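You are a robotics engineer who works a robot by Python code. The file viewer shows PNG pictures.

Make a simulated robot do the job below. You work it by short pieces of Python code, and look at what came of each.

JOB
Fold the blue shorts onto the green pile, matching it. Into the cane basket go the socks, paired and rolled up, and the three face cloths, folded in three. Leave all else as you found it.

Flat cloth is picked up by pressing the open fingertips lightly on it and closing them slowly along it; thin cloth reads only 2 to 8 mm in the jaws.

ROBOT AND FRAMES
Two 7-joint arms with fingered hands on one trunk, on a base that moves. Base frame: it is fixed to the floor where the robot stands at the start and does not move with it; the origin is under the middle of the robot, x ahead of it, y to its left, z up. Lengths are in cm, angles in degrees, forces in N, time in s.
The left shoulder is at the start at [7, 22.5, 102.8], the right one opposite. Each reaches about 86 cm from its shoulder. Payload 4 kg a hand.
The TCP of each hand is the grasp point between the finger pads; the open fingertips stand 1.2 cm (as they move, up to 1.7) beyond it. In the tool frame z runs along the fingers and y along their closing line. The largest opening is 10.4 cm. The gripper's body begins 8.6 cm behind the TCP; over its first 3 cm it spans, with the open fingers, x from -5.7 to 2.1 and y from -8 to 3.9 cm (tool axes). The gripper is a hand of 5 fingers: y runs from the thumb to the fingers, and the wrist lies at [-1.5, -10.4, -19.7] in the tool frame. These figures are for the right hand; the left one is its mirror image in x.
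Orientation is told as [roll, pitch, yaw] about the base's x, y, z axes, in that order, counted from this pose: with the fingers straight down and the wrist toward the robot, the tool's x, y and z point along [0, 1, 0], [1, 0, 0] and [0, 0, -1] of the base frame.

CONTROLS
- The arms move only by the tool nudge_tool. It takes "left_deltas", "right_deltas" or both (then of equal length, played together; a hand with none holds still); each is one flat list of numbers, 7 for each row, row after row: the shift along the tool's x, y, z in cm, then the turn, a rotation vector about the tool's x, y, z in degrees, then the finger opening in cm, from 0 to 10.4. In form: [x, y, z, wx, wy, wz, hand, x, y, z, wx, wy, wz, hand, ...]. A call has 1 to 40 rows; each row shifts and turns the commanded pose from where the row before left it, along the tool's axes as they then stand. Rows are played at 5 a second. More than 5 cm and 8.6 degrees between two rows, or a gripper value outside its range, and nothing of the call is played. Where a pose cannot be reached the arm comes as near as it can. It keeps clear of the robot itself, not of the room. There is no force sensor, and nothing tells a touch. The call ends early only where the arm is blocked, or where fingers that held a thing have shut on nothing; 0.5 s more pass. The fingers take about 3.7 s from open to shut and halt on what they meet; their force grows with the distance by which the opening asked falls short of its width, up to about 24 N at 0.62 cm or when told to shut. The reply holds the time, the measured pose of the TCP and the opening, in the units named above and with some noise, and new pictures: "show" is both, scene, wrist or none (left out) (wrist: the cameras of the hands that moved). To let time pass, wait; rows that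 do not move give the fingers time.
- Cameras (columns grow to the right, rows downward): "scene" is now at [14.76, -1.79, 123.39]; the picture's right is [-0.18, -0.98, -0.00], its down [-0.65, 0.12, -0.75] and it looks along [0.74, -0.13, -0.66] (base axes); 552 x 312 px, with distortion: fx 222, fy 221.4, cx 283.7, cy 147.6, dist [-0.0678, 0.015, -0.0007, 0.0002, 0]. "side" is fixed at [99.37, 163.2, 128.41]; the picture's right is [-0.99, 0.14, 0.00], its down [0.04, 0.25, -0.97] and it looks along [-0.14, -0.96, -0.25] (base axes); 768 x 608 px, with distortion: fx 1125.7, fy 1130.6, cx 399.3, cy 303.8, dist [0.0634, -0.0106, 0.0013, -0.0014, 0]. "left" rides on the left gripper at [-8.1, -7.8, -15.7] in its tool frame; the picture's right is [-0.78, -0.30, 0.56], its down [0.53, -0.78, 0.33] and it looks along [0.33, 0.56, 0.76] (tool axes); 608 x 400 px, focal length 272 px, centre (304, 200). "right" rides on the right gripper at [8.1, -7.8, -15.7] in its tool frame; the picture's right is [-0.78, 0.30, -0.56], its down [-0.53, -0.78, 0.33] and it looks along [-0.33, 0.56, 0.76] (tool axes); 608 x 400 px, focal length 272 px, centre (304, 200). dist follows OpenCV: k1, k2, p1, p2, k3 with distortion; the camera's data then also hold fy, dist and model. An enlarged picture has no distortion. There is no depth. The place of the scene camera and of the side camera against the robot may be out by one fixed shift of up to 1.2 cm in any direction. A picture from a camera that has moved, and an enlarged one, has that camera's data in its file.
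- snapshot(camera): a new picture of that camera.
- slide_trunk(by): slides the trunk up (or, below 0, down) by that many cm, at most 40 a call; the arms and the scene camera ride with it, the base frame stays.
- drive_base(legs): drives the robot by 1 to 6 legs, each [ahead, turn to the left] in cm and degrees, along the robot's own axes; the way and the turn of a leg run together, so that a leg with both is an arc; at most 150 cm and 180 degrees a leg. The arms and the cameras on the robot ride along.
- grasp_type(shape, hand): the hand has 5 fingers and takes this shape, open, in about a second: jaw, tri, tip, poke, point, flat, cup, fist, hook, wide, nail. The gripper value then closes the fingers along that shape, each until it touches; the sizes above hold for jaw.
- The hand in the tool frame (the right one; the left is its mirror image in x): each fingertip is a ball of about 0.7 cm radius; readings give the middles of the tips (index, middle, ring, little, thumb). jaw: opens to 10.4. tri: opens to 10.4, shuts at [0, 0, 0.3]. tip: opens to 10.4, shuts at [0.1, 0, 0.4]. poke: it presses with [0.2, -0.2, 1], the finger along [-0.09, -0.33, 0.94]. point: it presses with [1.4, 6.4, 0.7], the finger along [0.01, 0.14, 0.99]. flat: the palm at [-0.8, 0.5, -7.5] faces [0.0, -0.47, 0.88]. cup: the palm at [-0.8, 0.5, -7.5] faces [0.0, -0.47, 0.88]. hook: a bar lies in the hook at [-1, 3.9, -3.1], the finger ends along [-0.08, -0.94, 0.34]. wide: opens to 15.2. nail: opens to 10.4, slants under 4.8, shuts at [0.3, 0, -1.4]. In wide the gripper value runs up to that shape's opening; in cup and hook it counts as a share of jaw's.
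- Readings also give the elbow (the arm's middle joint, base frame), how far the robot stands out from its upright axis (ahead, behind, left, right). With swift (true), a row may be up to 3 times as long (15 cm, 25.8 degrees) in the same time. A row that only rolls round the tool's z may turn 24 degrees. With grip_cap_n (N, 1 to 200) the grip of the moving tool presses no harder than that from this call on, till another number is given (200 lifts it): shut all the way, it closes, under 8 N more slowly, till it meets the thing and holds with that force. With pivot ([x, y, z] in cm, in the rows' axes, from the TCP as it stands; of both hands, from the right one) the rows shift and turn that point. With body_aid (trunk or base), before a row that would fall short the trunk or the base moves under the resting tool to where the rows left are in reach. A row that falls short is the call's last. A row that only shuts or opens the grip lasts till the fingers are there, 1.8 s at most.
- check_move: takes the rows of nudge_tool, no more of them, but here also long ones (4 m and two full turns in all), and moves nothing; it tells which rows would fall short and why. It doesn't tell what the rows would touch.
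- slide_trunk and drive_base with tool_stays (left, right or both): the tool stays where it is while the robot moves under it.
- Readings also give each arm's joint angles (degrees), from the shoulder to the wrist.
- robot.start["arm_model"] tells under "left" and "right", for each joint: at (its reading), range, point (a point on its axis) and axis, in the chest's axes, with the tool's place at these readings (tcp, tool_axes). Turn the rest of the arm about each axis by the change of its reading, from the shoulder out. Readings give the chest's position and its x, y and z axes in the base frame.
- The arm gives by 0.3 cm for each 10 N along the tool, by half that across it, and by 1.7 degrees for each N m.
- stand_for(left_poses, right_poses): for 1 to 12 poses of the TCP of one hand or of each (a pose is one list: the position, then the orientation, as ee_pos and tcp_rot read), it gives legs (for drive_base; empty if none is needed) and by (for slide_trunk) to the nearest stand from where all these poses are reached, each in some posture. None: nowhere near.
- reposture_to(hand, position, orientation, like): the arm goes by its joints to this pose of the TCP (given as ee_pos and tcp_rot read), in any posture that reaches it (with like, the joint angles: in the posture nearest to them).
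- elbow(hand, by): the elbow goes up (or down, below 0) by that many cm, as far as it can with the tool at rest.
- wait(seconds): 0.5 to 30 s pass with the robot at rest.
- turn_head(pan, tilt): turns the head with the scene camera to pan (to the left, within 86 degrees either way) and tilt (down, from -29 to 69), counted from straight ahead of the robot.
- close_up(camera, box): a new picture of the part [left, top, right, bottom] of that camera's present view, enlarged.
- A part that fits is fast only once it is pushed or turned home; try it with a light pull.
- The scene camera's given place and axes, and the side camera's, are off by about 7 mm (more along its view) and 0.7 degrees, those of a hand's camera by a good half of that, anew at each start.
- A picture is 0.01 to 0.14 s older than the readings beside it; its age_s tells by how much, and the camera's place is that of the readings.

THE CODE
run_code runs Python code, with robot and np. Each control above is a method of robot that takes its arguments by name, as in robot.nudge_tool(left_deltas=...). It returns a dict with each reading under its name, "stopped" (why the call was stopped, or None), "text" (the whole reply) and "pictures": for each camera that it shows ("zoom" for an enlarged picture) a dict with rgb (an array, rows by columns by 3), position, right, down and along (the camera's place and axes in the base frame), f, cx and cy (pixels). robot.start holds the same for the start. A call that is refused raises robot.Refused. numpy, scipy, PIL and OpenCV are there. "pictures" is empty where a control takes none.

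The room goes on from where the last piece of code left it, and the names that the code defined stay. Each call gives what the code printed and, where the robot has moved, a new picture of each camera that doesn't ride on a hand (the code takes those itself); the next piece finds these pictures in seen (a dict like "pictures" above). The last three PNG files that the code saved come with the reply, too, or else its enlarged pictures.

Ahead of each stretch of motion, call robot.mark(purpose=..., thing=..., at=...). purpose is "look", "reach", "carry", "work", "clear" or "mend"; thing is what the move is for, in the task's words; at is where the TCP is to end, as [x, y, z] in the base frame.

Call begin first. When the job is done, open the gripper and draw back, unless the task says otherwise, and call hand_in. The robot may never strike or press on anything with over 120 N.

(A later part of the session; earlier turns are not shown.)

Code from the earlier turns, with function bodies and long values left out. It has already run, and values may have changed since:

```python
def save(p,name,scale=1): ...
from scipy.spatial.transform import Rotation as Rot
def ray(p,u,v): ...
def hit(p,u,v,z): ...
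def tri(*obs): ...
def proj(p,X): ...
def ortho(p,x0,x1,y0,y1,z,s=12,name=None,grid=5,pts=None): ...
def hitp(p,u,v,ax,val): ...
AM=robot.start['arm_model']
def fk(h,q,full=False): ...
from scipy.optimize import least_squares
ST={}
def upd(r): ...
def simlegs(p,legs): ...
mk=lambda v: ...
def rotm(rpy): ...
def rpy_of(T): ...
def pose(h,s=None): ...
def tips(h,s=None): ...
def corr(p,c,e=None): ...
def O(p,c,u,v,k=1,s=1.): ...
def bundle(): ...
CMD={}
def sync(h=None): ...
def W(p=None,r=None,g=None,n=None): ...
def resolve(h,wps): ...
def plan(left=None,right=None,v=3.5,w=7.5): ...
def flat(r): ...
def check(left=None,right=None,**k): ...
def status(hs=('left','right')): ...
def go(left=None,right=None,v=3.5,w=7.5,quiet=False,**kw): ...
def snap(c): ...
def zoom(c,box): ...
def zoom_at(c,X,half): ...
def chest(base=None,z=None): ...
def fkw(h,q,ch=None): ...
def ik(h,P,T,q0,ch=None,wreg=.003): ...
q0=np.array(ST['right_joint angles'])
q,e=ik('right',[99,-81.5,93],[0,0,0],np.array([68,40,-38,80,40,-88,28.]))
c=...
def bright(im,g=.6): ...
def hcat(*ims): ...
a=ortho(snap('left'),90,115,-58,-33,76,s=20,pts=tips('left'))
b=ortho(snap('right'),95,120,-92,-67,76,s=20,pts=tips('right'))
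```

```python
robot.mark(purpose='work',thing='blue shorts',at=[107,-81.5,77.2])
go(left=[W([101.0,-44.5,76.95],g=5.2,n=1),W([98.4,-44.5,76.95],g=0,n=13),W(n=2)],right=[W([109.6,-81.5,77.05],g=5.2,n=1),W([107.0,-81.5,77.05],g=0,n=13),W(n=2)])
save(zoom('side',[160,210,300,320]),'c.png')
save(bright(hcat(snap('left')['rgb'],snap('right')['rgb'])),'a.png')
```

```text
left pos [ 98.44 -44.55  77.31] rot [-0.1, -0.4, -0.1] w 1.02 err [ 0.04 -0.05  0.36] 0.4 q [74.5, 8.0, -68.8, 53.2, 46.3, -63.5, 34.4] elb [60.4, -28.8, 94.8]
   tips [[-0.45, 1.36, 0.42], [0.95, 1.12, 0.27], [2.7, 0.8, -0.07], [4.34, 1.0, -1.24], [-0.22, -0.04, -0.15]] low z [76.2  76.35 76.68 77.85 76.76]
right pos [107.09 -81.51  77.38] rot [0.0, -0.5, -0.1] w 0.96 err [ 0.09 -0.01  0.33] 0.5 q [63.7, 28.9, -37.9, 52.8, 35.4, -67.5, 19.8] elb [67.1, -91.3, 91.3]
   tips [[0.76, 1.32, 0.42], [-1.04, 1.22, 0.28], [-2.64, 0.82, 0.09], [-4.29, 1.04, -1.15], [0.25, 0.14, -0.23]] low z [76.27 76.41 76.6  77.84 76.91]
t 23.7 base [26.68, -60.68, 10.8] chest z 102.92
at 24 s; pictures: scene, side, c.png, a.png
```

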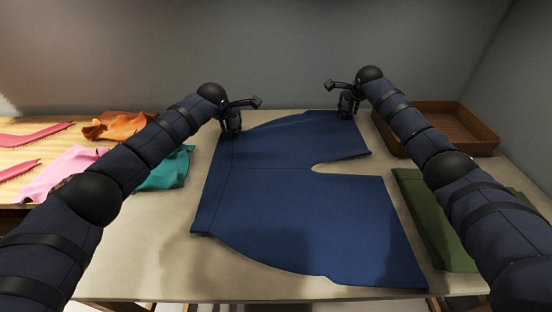

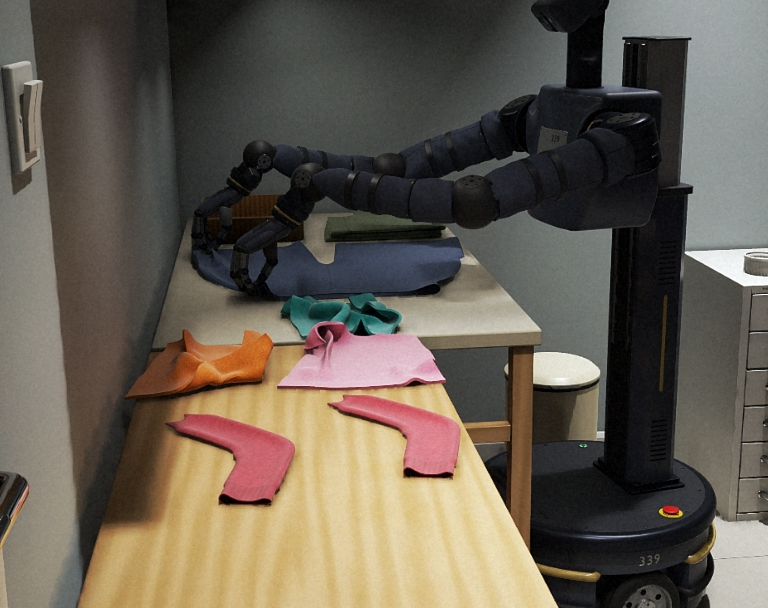

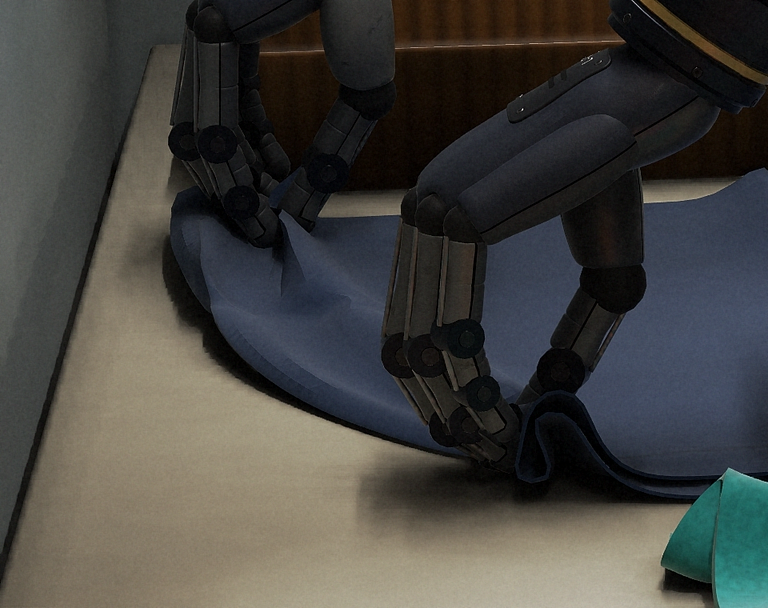

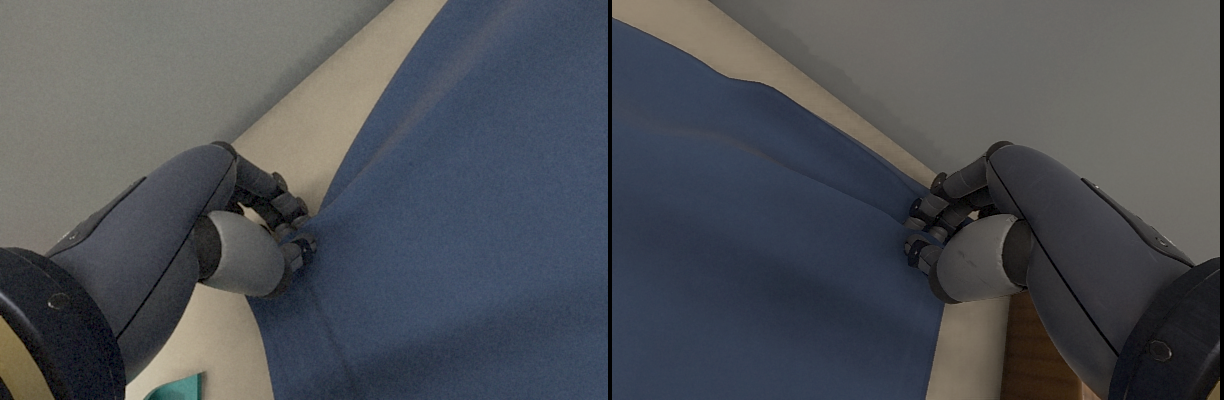

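```python
robot.mark(purpose='work',thing='blue shorts',at=[61,-81.5,78.5])
go(left=[W([97.8,-44.3,80],n=2),W([95,-43.8,85],[0,-3,0],n=3),W([91,-43.2,88],[0,-6,0],n=3)],
   right=[W([106.2,-81.3,81.5],n=2),W([101,-80.8,90.5],[0,-3,0],n=3),W([92,-80.2,96.5],[0,-6,0],n=3)])
save(zoom('side',[170,130,480,340]),'c.png',1.3)
save(bright(hcat(snap('left')['rgb'],snap('right')['rgb'])),'a.png')
```

```text
left pos [ 91.   -43.15  88.03] rot [0.1, -5.9, 0.0] w 0.4 err [0.   0.05 0.03] 0.1 q [78.5, 23.0, -66.2, 86.5, 46.1, -78.5, 46.7] elb [57.5, -20.7, 97.3]
   tips [[-0.47, 1.28, 0.46], [1.15, 0.65, 0.16], [2.73, 0.45, 0.15], [4.27, 0.55, -1.21], [-0.3, 0.01, -0.17]] low z [87.   87.24 87.23 88.6  87.5 ]
right pos [ 91.98 -80.14  96.52] rot [0.0, -6.2, 0.1] w 0.63 err [-0.02  0.06  0.02] 0.2 q [65.7, 43.9, -31.0, 101.9, 42.8, -101.7, 37.4] elb [64.4, -99.2, 94.2]
   tips [[0.65, 1.22, 0.41], [-1.11, 1.0, 0.31], [-2.74, 0.58, 0.03], [-4.22, 0.88, -1.23], [0.08, 0.08, -0.13]] low z [95.54 95.62 95.85 97.14 95.96]
t 26.4 base [26.68, -60.68, 10.8] chest z 102.76
at 28 s; pictures: scene, side, c.png, a.png
```

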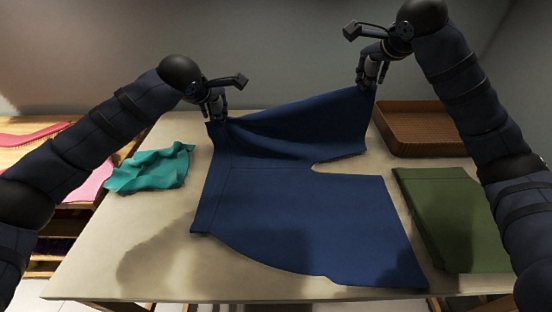

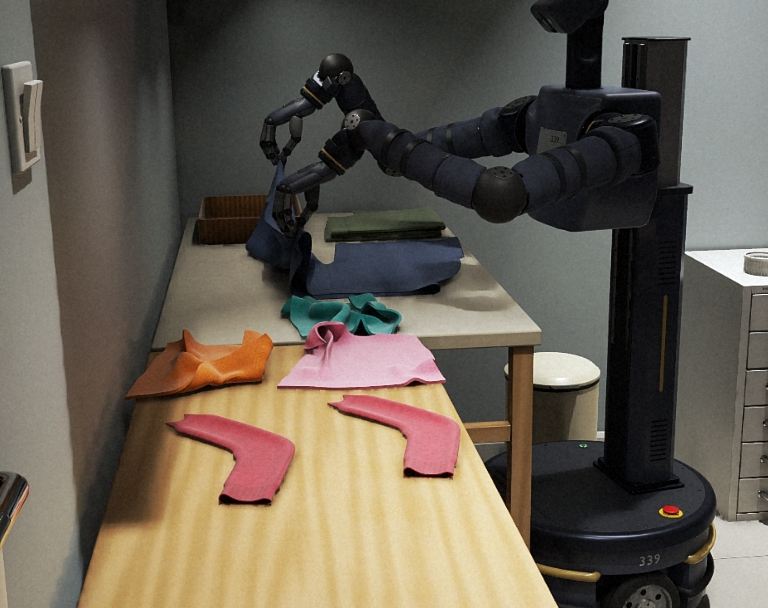

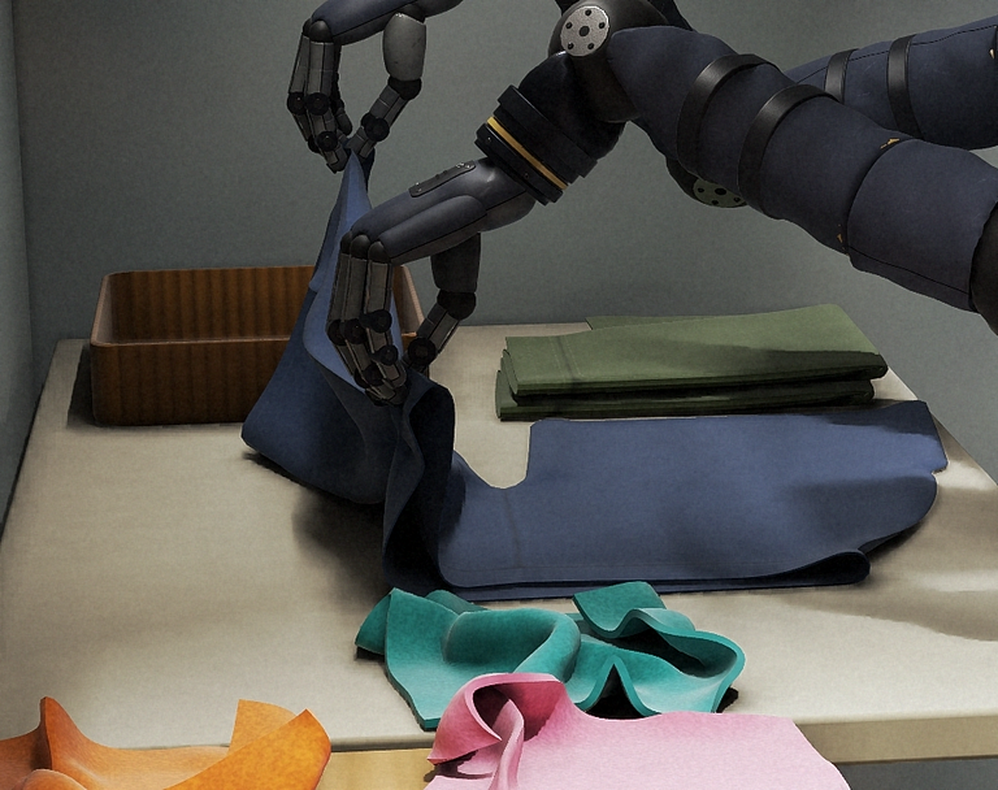

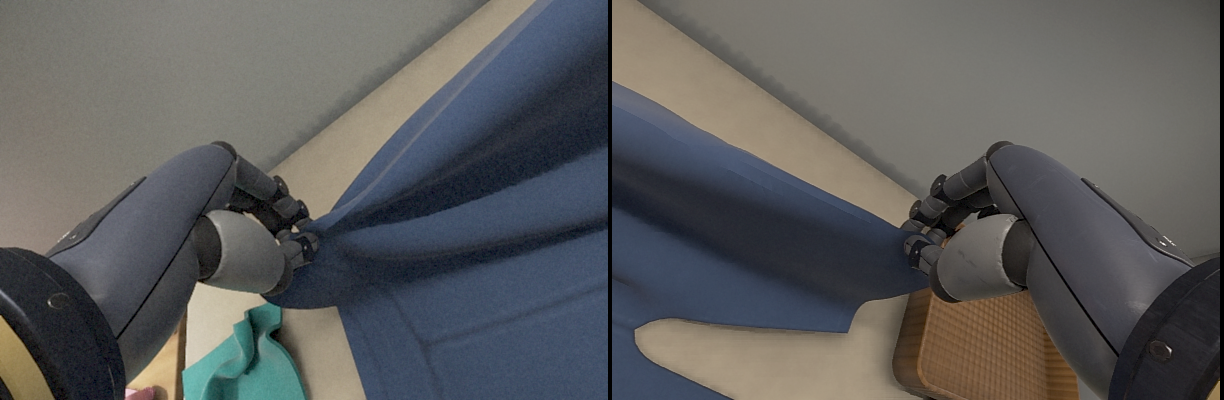

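```python
def trace(h,poses,ch=None,q=None,n=4):
    q=np.array(ST[h+'_joint angles']) if q is None else q
    P0,T0=CMD[h][:2]
    for p,r in poses:
        T1=rotm(r) if np.ndim(r)==1 else r;rv=Rot.from_matrix(T0.T@T1).as_rotvec();em=0
        for t in np.linspace(0,1,n+1)[1:]:
            q,e=ik(h,P0+(np.array(p)-P0)*t,T0@Rot.from_rotvec(rv*t).as_matrix(),q,ch);em=max(em,e)
        P0,T0=np.array(p,float),T1
        pts=fkw(h,q,ch)[2];print(h,p,'q',q.round(0),'err',round(em,2),'elb',pts[3].round(0),'wr',pts[5].round(0))
for z in (118,125):
    ch=chest(ST['robot x, y, heading'],z);print(z)
    trace('right',[([84,-81.5,98],[0,-20,0]),([70,-81.5,93],[0,-35,0]),([61,-81.5,80],[0,-45,0]),([53,-81.5,80],[0,-45,0])],ch)
    trace('left',[([84,-44.5,89],[0,-20,0]),([75,-44.5,86],[0,-35,0]),([70,-44.5,80],[0,-45,0]),([62,-44.5,80],[0,-45,0])],ch)
ortho(snap('scene'),45,120,-110,-20,76.3,s=10,name='a.png',grid=5);
```

```text
118
right [84, -81.5, 98] q [ 25.  62. -26. 131.  23. -77.  59.] err 0.0 elb [  51. -108.  104.] wr [ 67. -83. 113.]
right [70, -81.5, 93] q [-24.  66. -25. 141. -42. -64.  94.] err 5.45 elb [  39. -111.  104.] wr [ 52. -84.  98.]
right [61, -81.5, 80] q [-36.  55. -44. 128. -84. -73. 113.] err 3.4 elb [  32. -109.  101.] wr [ 40. -83.  87.]
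right [53, -81.5, 80] q [-45.  54. -50. 127. -97. -81. 117.] err 0.0 elb [  29. -109.  103.] wr [ 32. -83.  87.]
left [84, -44.5, 89] q [ 55.  32. -73. 108.  10. -68.  67.] err 0.0 elb [ 50. -17. 102.] wr [ 67. -43. 104.]
left [75, -44.5, 86] q [ 38.  40. -79. 123. -26. -69.  83.] err 0.0 elb [ 42. -15.  97.] wr [ 55. -43.  96.]
left [70, -44.5, 80] q [ 26.  41. -86. 116. -56. -68. 100.] err 0.0 elb [ 37. -15.  95.] wr [ 49. -43.  87.]
left [62, -44.5, 80] q [ 19.  45. -91. 123. -66. -75. 100.] err 0.0 elb [ 33. -14.  95.] wr [ 41. -43.  87.]
125
right [84, -81.5, 98] q [ 17.  61. -30. 127.  12. -69.  63.] err 0.0 elb [  49. -108.  109.] wr [ 67. -83. 113.]
right [70, -81.5, 93] q [-23.  65. -33. 141. -45. -68.  94.] err 0.04 elb [  39. -111.  110.] wr [ 50. -83. 103.]
right [61, -81.5, 80] q [-30.  49. -48. 113. -88. -71. 121.] err 0.0 elb [  32. -107.  105.] wr [ 40. -83.  87.]
right [53, -81.5, 80] q [-38.  48. -53. 112. -98. -79. 124.] err 0.0 elb [  29. -107.  106.] wr [ 32. -83.  87.]
left [84, -44.5, 89] q [ 48.  30. -74. 101.   2. -61.  70.] err 0.0 elb [ 48. -19. 106.] wr [ 67. -43. 104.]
left [75, -44.5, 86] q [ 30.  37. -78. 112. -36. -61.  88.] err 0.0 elb [ 40. -17. 101.] wr [ 55. -43.  96.]
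left [70, -44.5, 80] q [ 20.  36. -84. 102. -66. -63. 109.] err 0.0 elb [ 35. -18.  99.] wr [ 49. -43.  87.]
left [62, -44.5, 80] q [ 13.  41. -88. 109. -74. -70. 110.] err 0.0 elb [ 31. -16.  99.] wr [ 41. -43.  87.]
at 28 s; pictures: a.png
```

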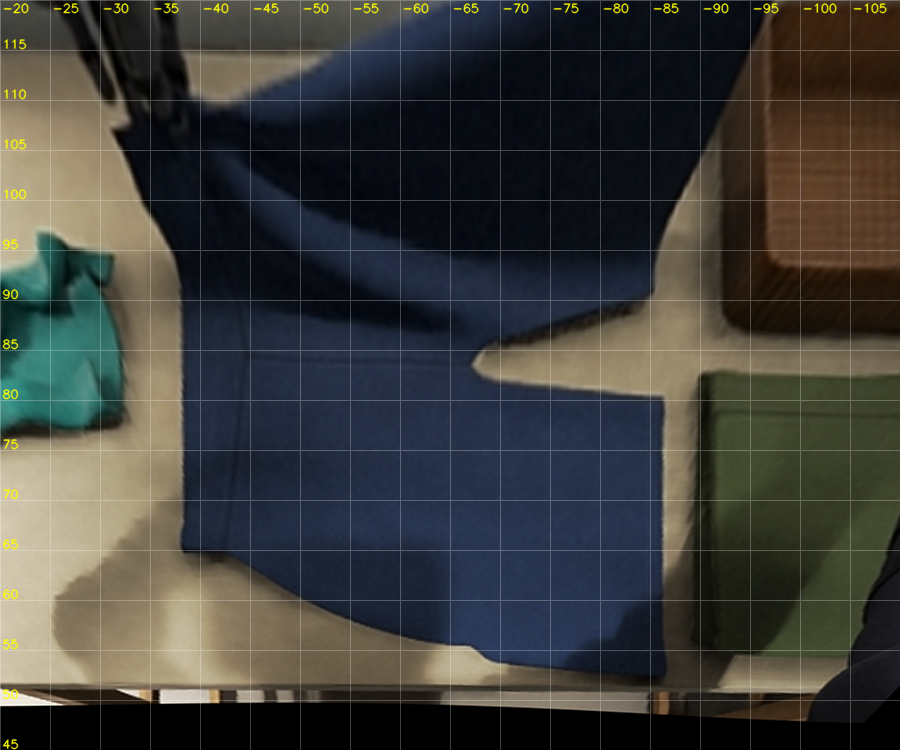

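```python
r=upd(robot.slide_trunk(by=24,tool_stays='both'));status();sync()
lw=[W([85,-44,89.5],[0,-18,0],n=3),W([78,-44.3,87.5],[0,-32,0],n=4),W([73,-44.4,83.5],[0,-42,0],n=3)]
rw=[W([84,-81,98.5],[0,-18,0],n=3),W([72,-81.5,94],[0,-32,0],n=4),W([64,-81.6,86],[0,-42,0],n=3)]
c=check(left=lw+[W([70,-44.4,79.5],[0,-45,0]),W([62,-44.4,79.5])],right=rw+[W([60,-81.6,79.5],[0,-45,0]),W([52,-81.6,79.5])])
if 'short' not in c['text']:
    go(left=lw,right=rw)
    save(zoom('side',[270,170,520,340]),'c.png',1.3)
    save(bright(hcat(snap('left')['rgb'],snap('right')['rgb'])),'a.png')
```

```text
left pos [ 90.95 -43.22  88.03] rot [0.1, -6.0, 0.0] w 0.4 err [-0.05 -0.02  0.03] 0.1 q [58.3, 20.9, -75.4, 75.4, 27.4, -54.8, 53.7] elb [54.3, -22.7, 110.4]
   tips [[-0.47, 1.28, 0.46], [1.15, 0.65, 0.16], [2.73, 0.45, 0.15], [4.27, 0.55, -1.21], [-0.3, 0.01, -0.17]] low z [87.01 87.24 87.23 88.6  87.5 ]
right pos [ 92.   -80.18  96.41] rot [0.1, -6.1, 0.1] w 0.63 err [ 0.    0.02 -0.09] 0.2 q [36.1, 47.4, -36.5, 102.2, 28.0, -72.4, 46.1] elb [56.8, -102.0, 108.7]
   tips [[0.65, 1.22, 0.41], [-1.11, 1.0, 0.31], [-2.74, 0.58, 0.03], [-4.22, 0.88, -1.23], [0.08, 0.08, -0.13]] low z [95.43 95.51 95.74 97.02 95.85]
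t 32.2 base [26.68, -60.68, 10.8] chest z 126.56
16 rows: every row is in reach
left fingertips at the last pose, as now bent (base frame): [[63.3, -44.8, 80.1], [62.6, -43.2, 79.8], [62.4, -41.6, 79.8], [61.6, -40.0, 80.8], [61.9, -44.6, 79.6]]
right fingertips at the last pose, as now bent (base frame): [[53.2, -80.9, 80.1], [53.0, -82.7, 80.0], [52.5, -84.3, 79.9], [51.8, -85.8, 80.9], [52.0, -81.5, 79.6]]
left pos [ 72.98 -44.37  83.56] rot [-0.1, -42.1, 0.0] w 0.4 err [-0.02  0.03  0.06] 0.1 q [22.3, 36.5, -79.3, 104.3, -56.9, -59.2, 102.1] elb [36.8, -17.6, 101.3]
   tips [[-0.47, 1.28, 0.46], [1.15, 0.65, 0.16], [2.73, 0.45, 0.15], [4.27, 0.55, -1.21], [-0.3, 0.01, -0.17]] low z [83.38 83.18 83.05 84.12 82.99]
right pos [ 64.11 -81.57  86.04] rot [0.1, -42.1, 0.0] w 0.56 err [0.11 0.03 0.04] 0.1 q [-30.8, 53.6, -42.4, 124.1, -77.6, -67.2, 112.1] elb [33.3, -108.7, 108.3]
   tips [[0.73, 1.33, 0.4], [-0.99, 0.98, 0.33], [-2.68, 0.56, 0.05], [-4.22, 0.88, -1.23], [0.08, 0.08, -0.13]] low z [85.94 85.75 85.67 86.84 85.49]
t 35.3 base [26.68, -60.68, 10.8] chest z 126.81
at 35 s; pictures: scene, side, c.png, a.png
```

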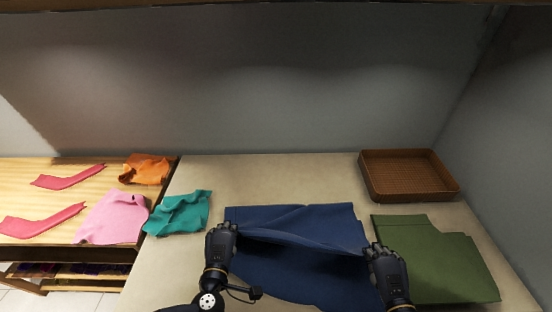

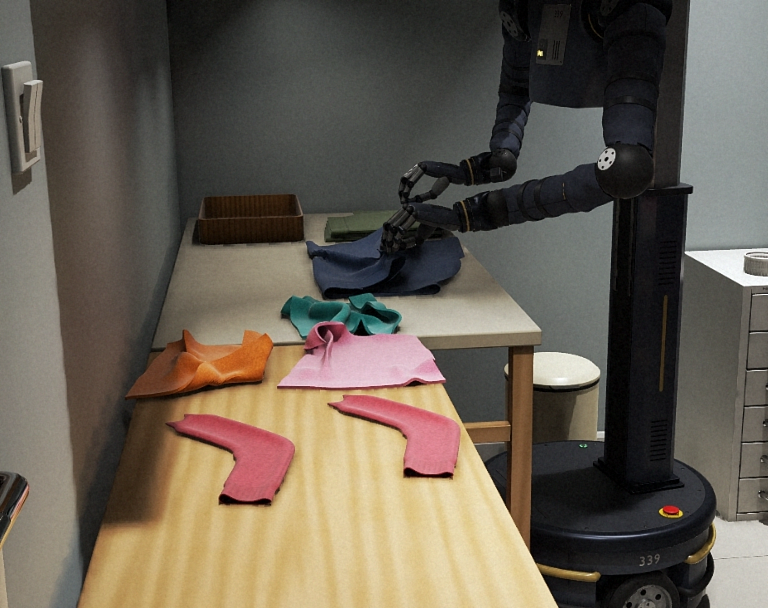

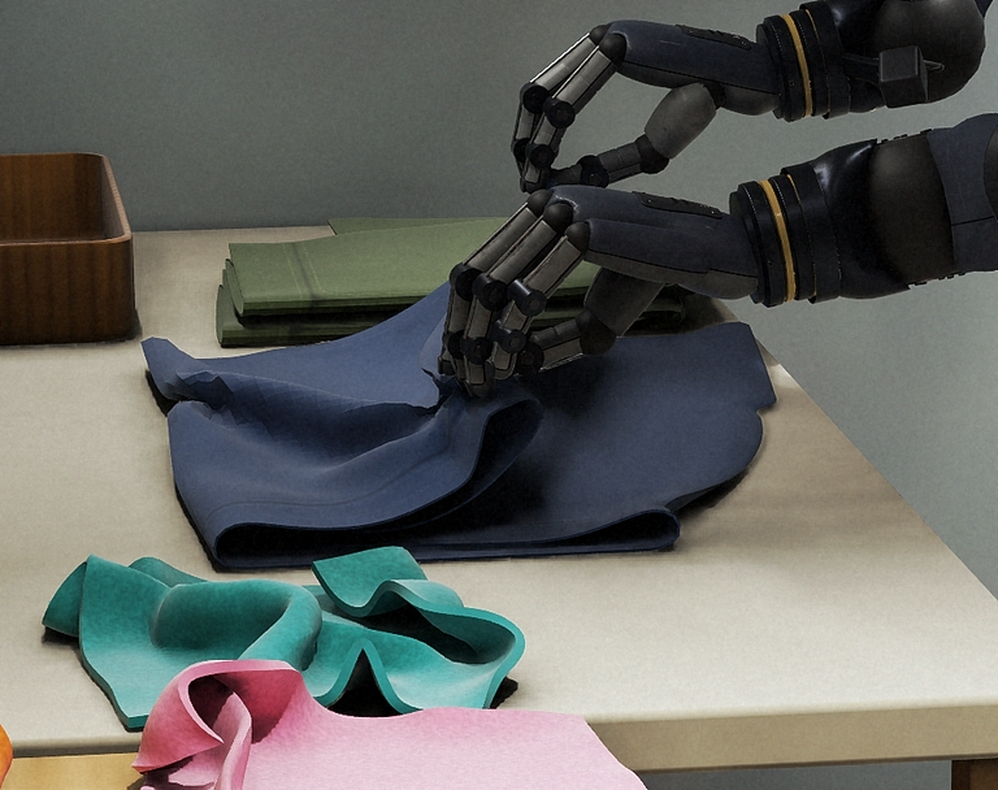

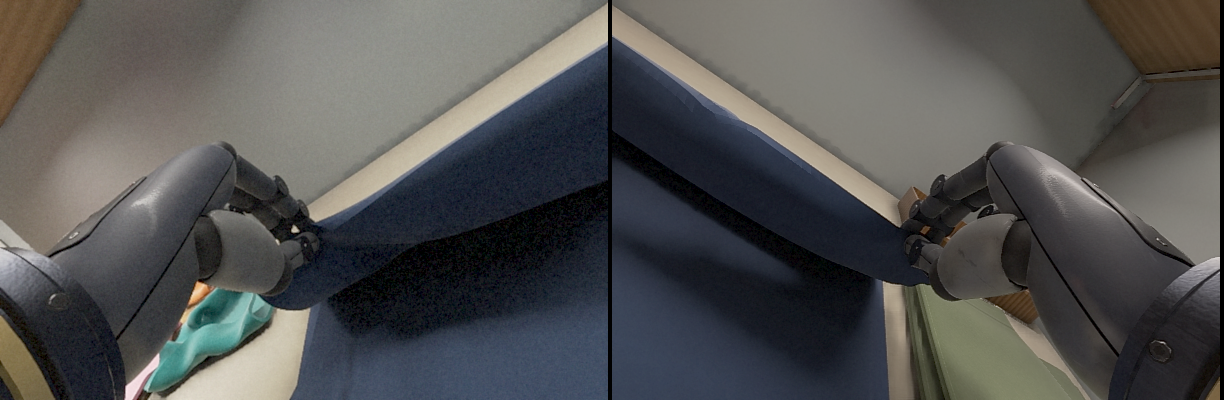

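```python
r=upd(robot.turn_head(pan=-12,tilt=62))
go(left=[W([70.5,-44.4,81.5],[0,-45,0],n=2),W([68.5,-44.4,80.3],n=2)],right=[W([60.5,-81.6,82.5],[0,-45,0],n=2),W([57.8,-81.6,80.3],n=2)])
save(zoom('side',[290,190,500,330]),'c.png',1.3)
save(bright(zoom('scene',[180,90,460,250])['rgb']),'a.png',2)
```

```text
left pos [ 68.6  -44.33  80.36] rot [-0.3, -45.0, 0.0] w 0.36 err [0.1  0.07 0.06] 0.3 q [16.0, 36.8, -81.5, 100.6, -70.0, -62.0, 111.1] elb [33.9, -18.1, 100.3]
   tips [[-0.47, 1.28, 0.46], [1.15, 0.65, 0.16], [2.73, 0.45, 0.15], [4.27, 0.55, -1.21], [-0.3, 0.01, -0.17]] low z [80.24 80.   79.86 80.89 79.79]
right pos [ 57.89 -81.54  80.41] rot [-0.1, -45.1, 0.0] w 0.56 err [0.09 0.06 0.11] 0.1 q [-34.1, 46.4, -48.3, 110.2, -94.0, -72.4, 124.1] elb [29.9, -106.4, 106.3]
   tips [[0.73, 1.33, 0.4], [-0.96, 1.18, 0.32], [-2.68, 0.56, 0.05], [-4.22, 0.88, -1.23], [0.08, 0.08, -0.13]] low z [80.37 80.32 80.07 81.21 79.86]
t 38.4 base [26.68, -60.68, 10.8] chest z 126.81
at 38 s; pictures: scene, side, c.png, a.png
```

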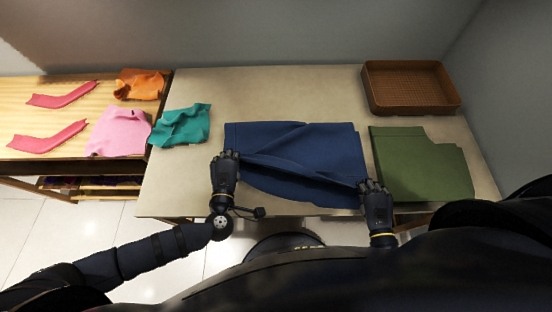

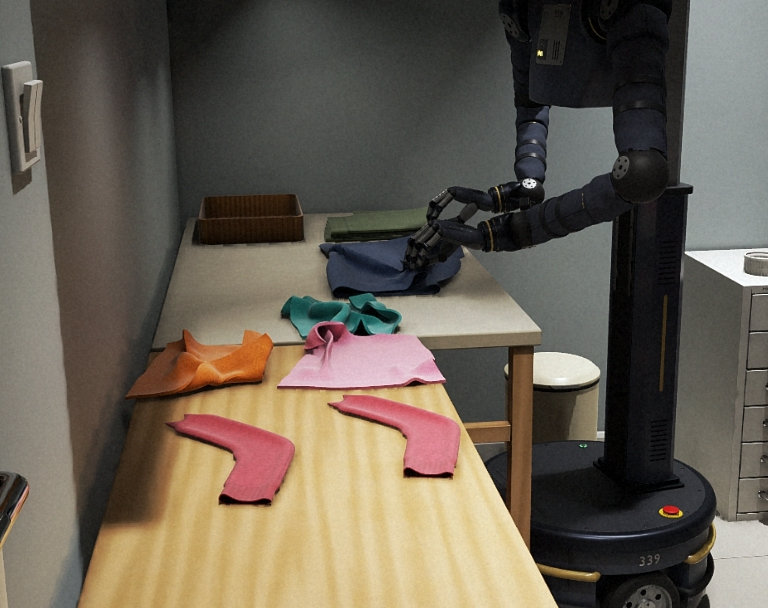

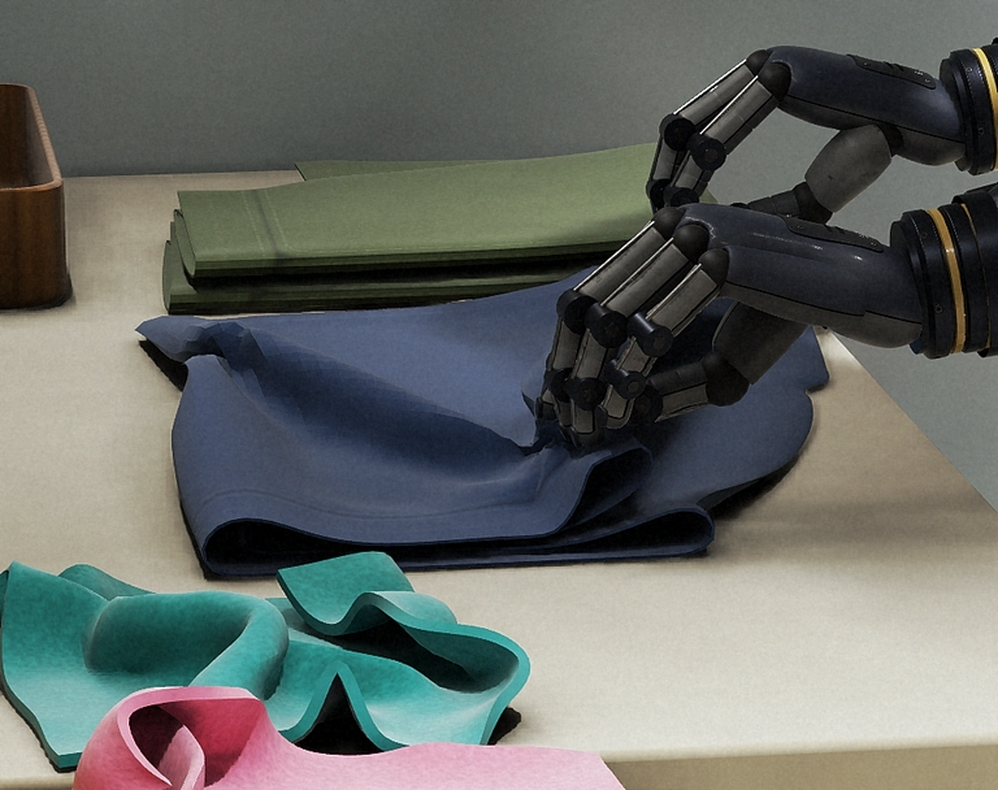

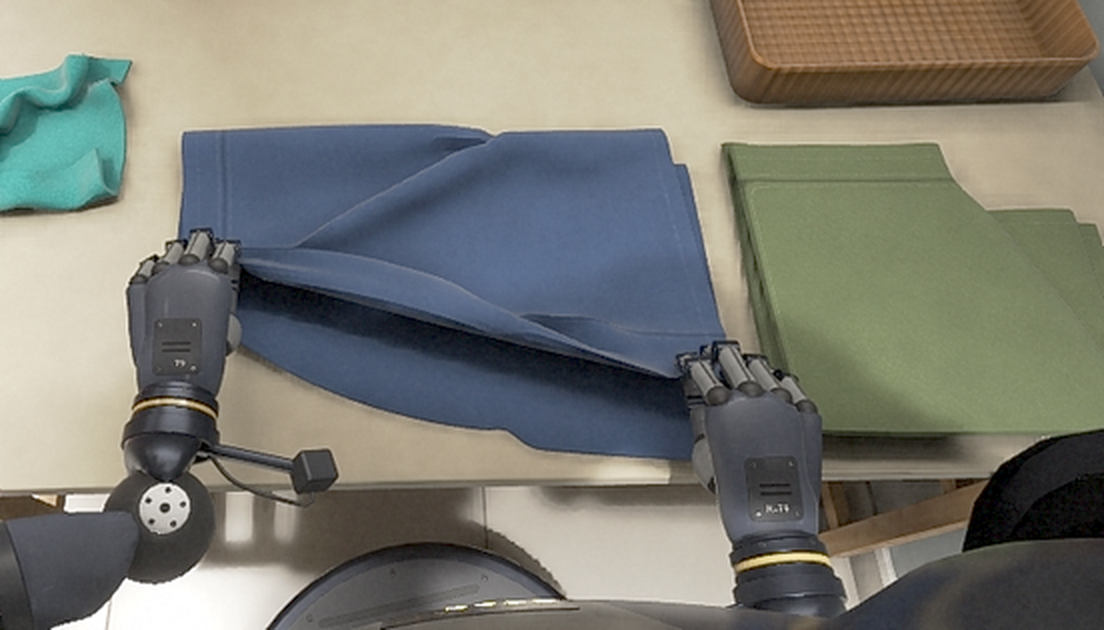

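```python
z=zoom('scene',[290,110,400,200]);save(bright(z['rgb']),'a.png',2)
save(bright(hcat(snap('left')['rgb'],snap('right')['rgb']),.5),'b.png')
z=zoom('scene',[190,95,410,220]);save(bright(ortho(z,48,90,-95,-32,77,s=16)),'c.png')
```

```text
at 38 s; pictures: a.png, b.png, c.png
```

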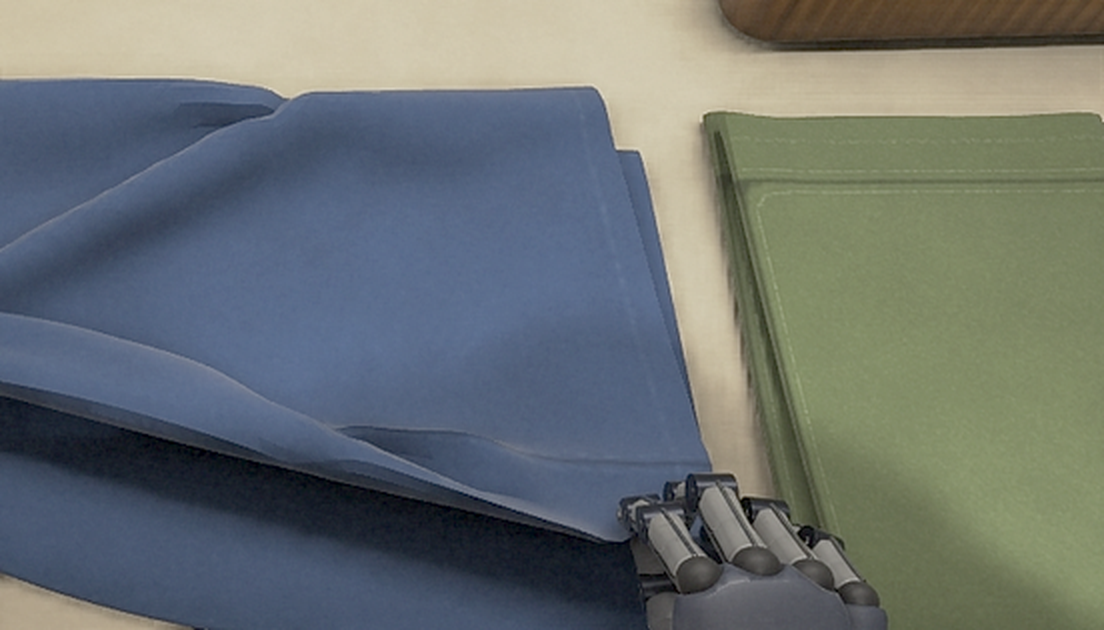

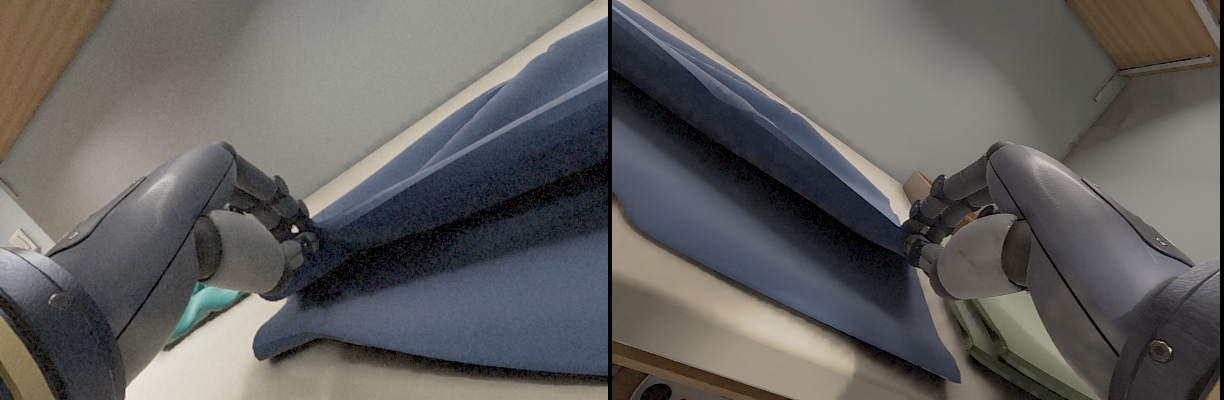

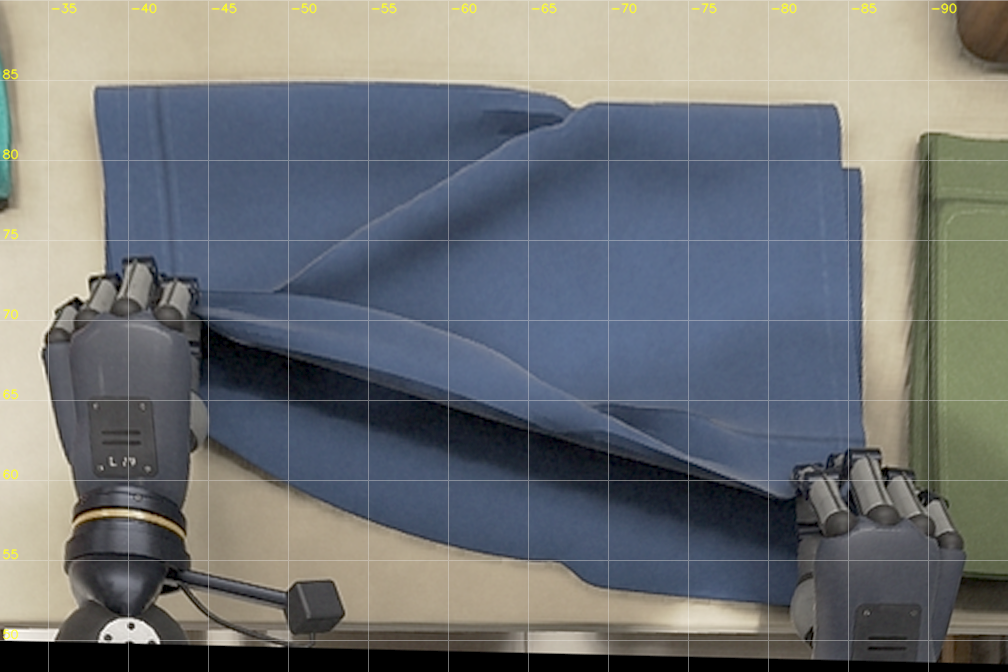

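```python
go(left=[W([67.6,-44.6,80.0],n=3)],right=[W([55,-82.3,79.8],n=3)],quiet=True)
robot.mark(purpose='clear',thing='blue shorts',at=[52,-82.3,83])
go(left=[W([68.3,-44.6,80.9],g=4,n=6)],right=[W([55.7,-82.3,80.7],g=4,n=6)])
save(zoom('side',[290,190,500,330]),'b.png',1.3)
z=zoom('scene',[190,95,410,220]);save(bright(ortho(z,48,90,-95,-32,77,s=16)),'c.png')
```

```text
left pos [ 68.41 -44.48  80.95] rot [-0.2, -45.0, 0.0] w 3.86 err [0.11 0.12 0.05] 0.2 q [15.7, 37.0, -81.1, 102.0, -69.6, -62.2, 109.8] elb [33.7, -18.0, 100.4]
   tips [[-0.68, 2.75, 0.41], [1.19, 2.69, 0.39], [2.68, 2.66, 0.02], [4.29, 2.97, -1.21], [-0.03, -2.8, 0.27]] low z [81.91 81.87 82.11 83.2  78.08]
right pos [ 55.78 -82.3   80.63] rot [-0.1, -45.1, 0.0] w 3.8 err [ 0.08  0.   -0.07] 0.1 q [-36.9, 47.3, -48.9, 110.4, -96.1, -74.8, 125.8] elb [29.2, -106.9, 107.2]
   tips [[0.65, 2.66, 0.44], [-1.13, 2.71, 0.44], [-2.67, 2.84, -0.05], [-4.28, 2.9, -1.15], [-0.04, -2.78, 0.31]] low z [81.5  81.54 81.98 82.8  77.74]
t 41.9 base [26.68, -60.68, 10.8] chest z 126.81
at 42 s; pictures: scene, side, b.png, c.png
```

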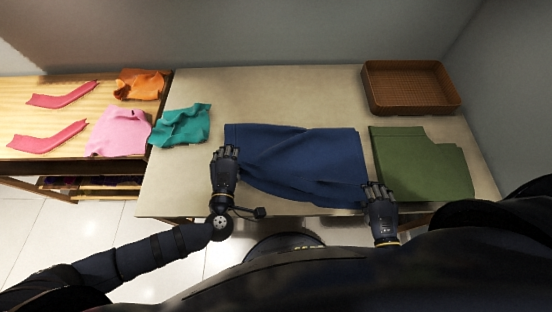

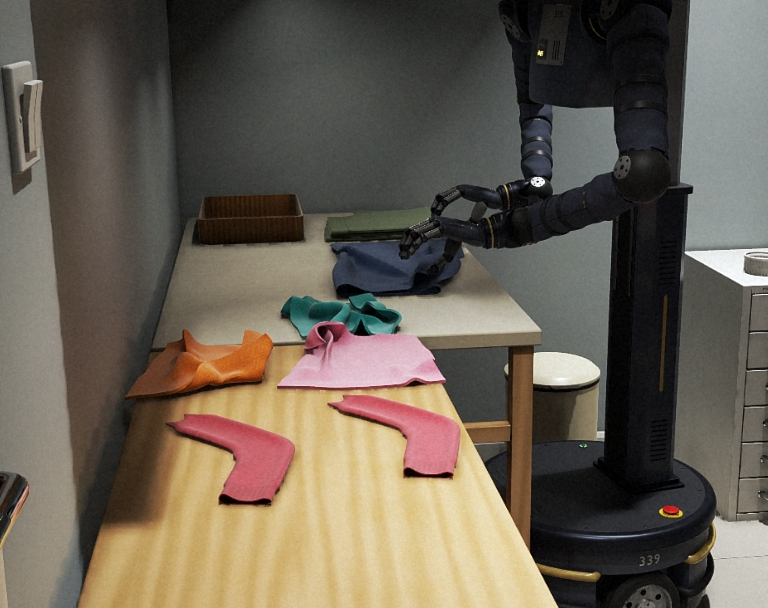

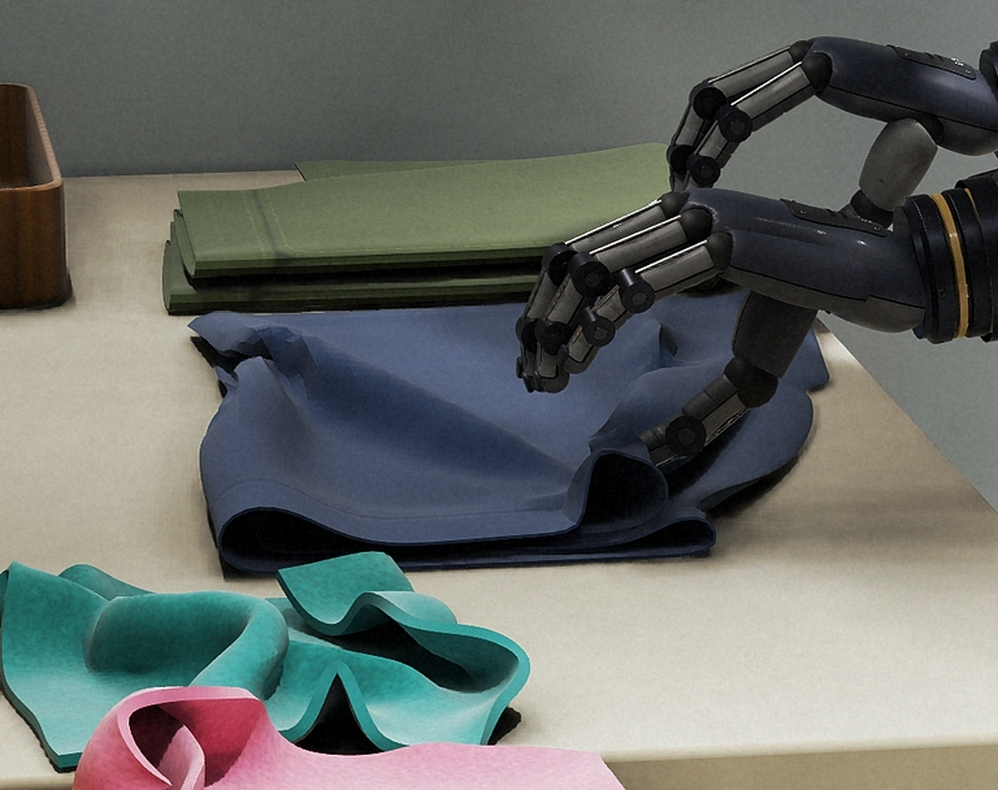

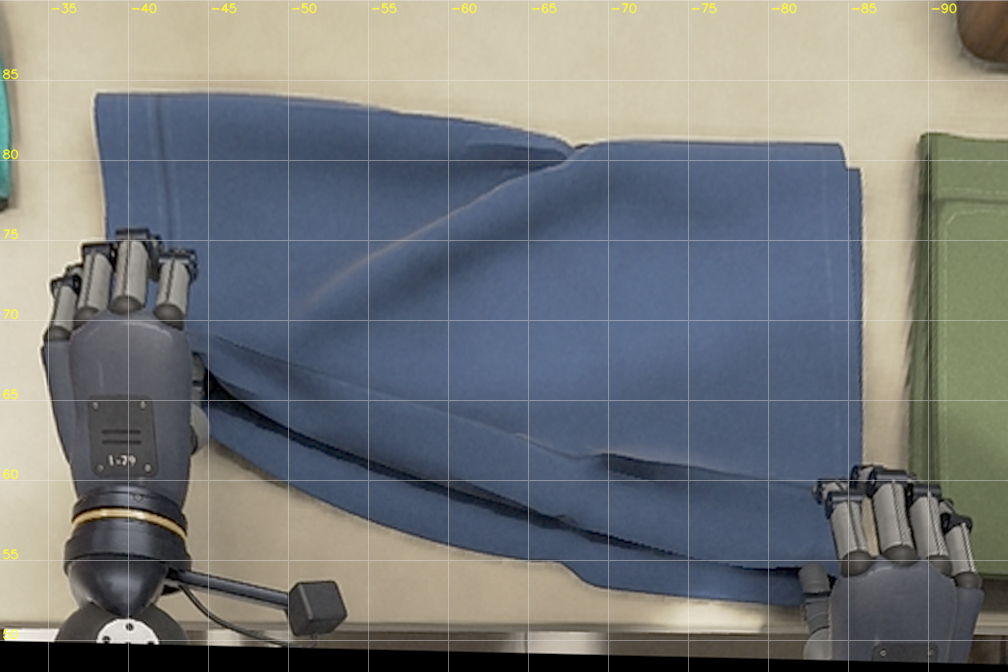

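```python
save(bright(snap('left')['rgb'],.5),'a.png',1.6);save(bright(snap('right')['rgb'],.5),'b.png',1.6)
save(bright(zoom('side',[370,225,480,305])['rgb'],.55),'c.png',1.3)
```

```text
at 42 s; pictures: a.png, b.png, c.png
```

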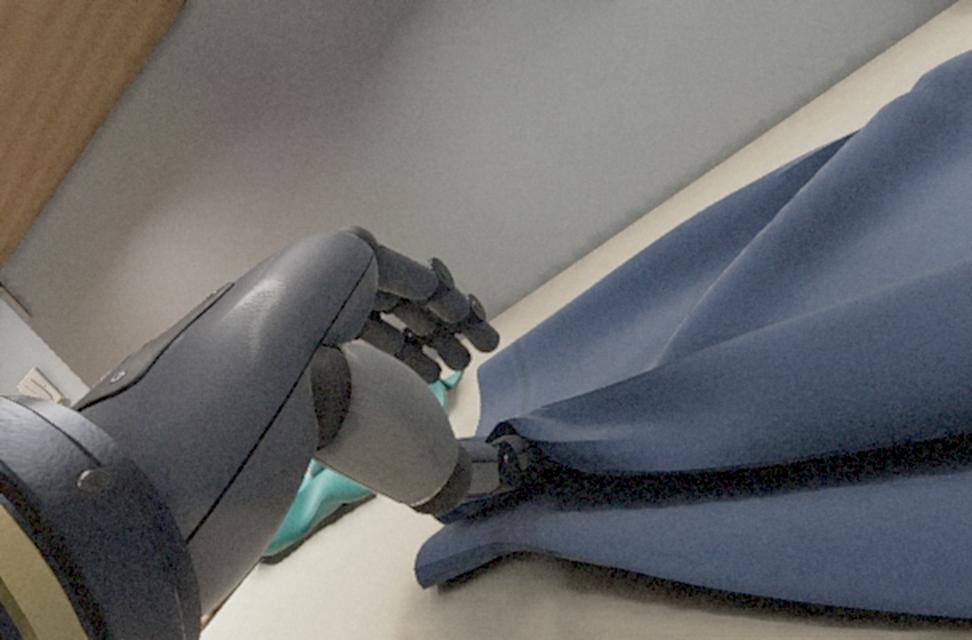

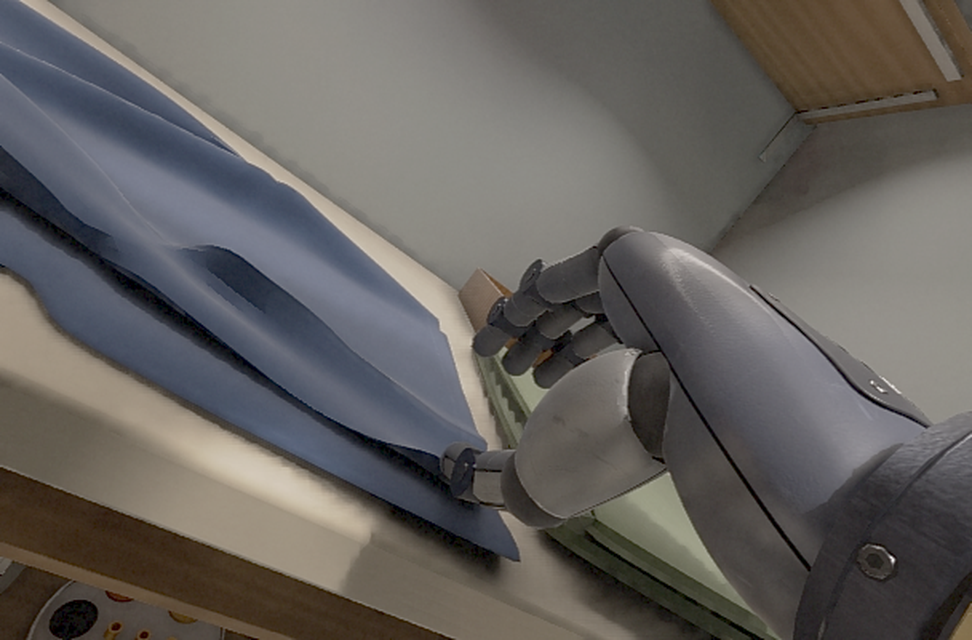

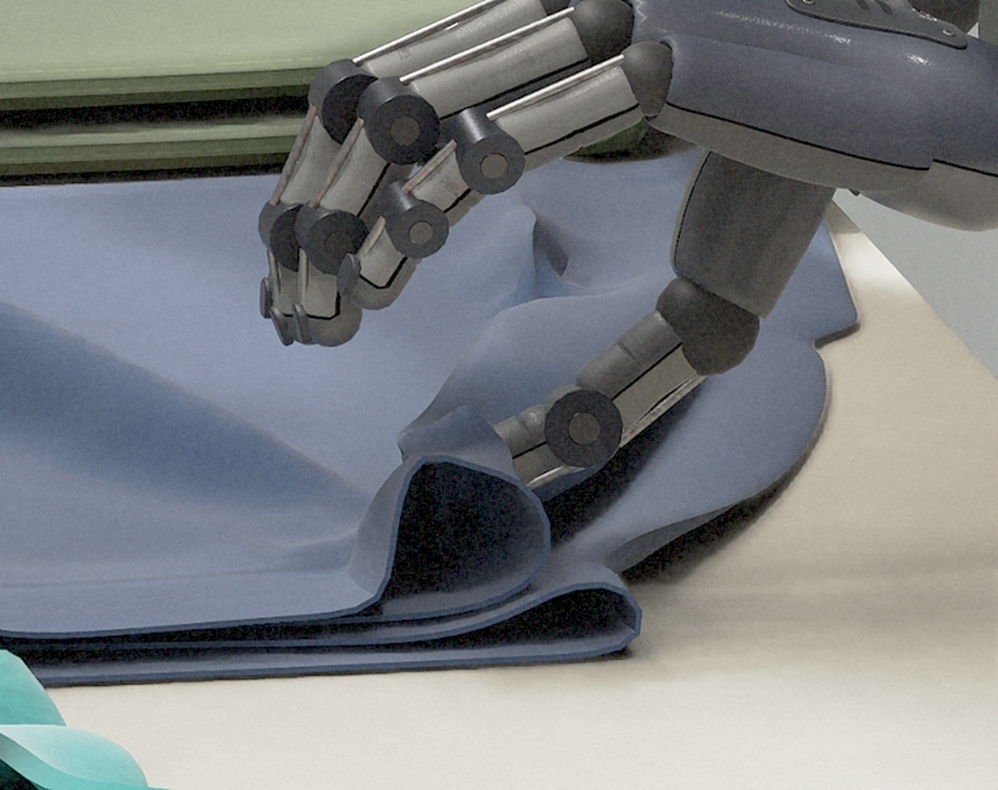

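```python
go(left=[W([64,-44.6,80.7],n=3),W([62,-43.5,84],[0,-38,0],n=2)],right=[W([51.5,-82.3,80.5],n=3),W([50,-82.3,84],[0,-38,0],n=2)])
save(bright(zoom('side',[310,215,480,310])['rgb']),'b.png',1.3)
z=zoom('scene',[190,95,410,220]);save(bright(ortho(z,48,90,-95,-32,77,s=16)),'c.png')
save(bright(hcat(snap('left')['rgb'],snap('right')['rgb']),.5),'a.png')
```

```text
left pos [ 62.04 -43.44  84.  ] rot [0.0, -37.9, -0.1] w 3.86 err [0.04 0.06 0.  ] 0.1 q [11.7, 45.7, -82.2, 118.7, -61.9, -66.2, 99.9] elb [30.5, -14.6, 102.9]
   tips [[-0.68, 2.75, 0.41], [1.19, 2.69, 0.39], [2.68, 2.66, 0.02], [4.29, 2.97, -1.21], [-0.03, -2.8, 0.27]] low z [84.67 84.64 84.92 86.08 81.37]
right pos [ 50.01 -82.17  84.03] rot [0.1, -38.0, 0.0] w 3.8 err [0.01 0.13 0.03] 0.1 q [-45.5, 52.5, -51.9, 121.7, -93.9, -78.7, 119.9] elb [28.3, -109.1, 111.0]
   tips [[0.65, 2.66, 0.44], [-1.13, 2.71, 0.44], [-2.67, 2.84, -0.05], [-4.28, 2.9, -1.15], [-0.04, -2.78, 0.31]] low z [84.62 84.65 85.11 86.02 81.37]
t 43.4 base [26.68, -60.68, 10.8] chest z 126.82
at 43 s; pictures: scene, side, b.png, c.png, a.png
```

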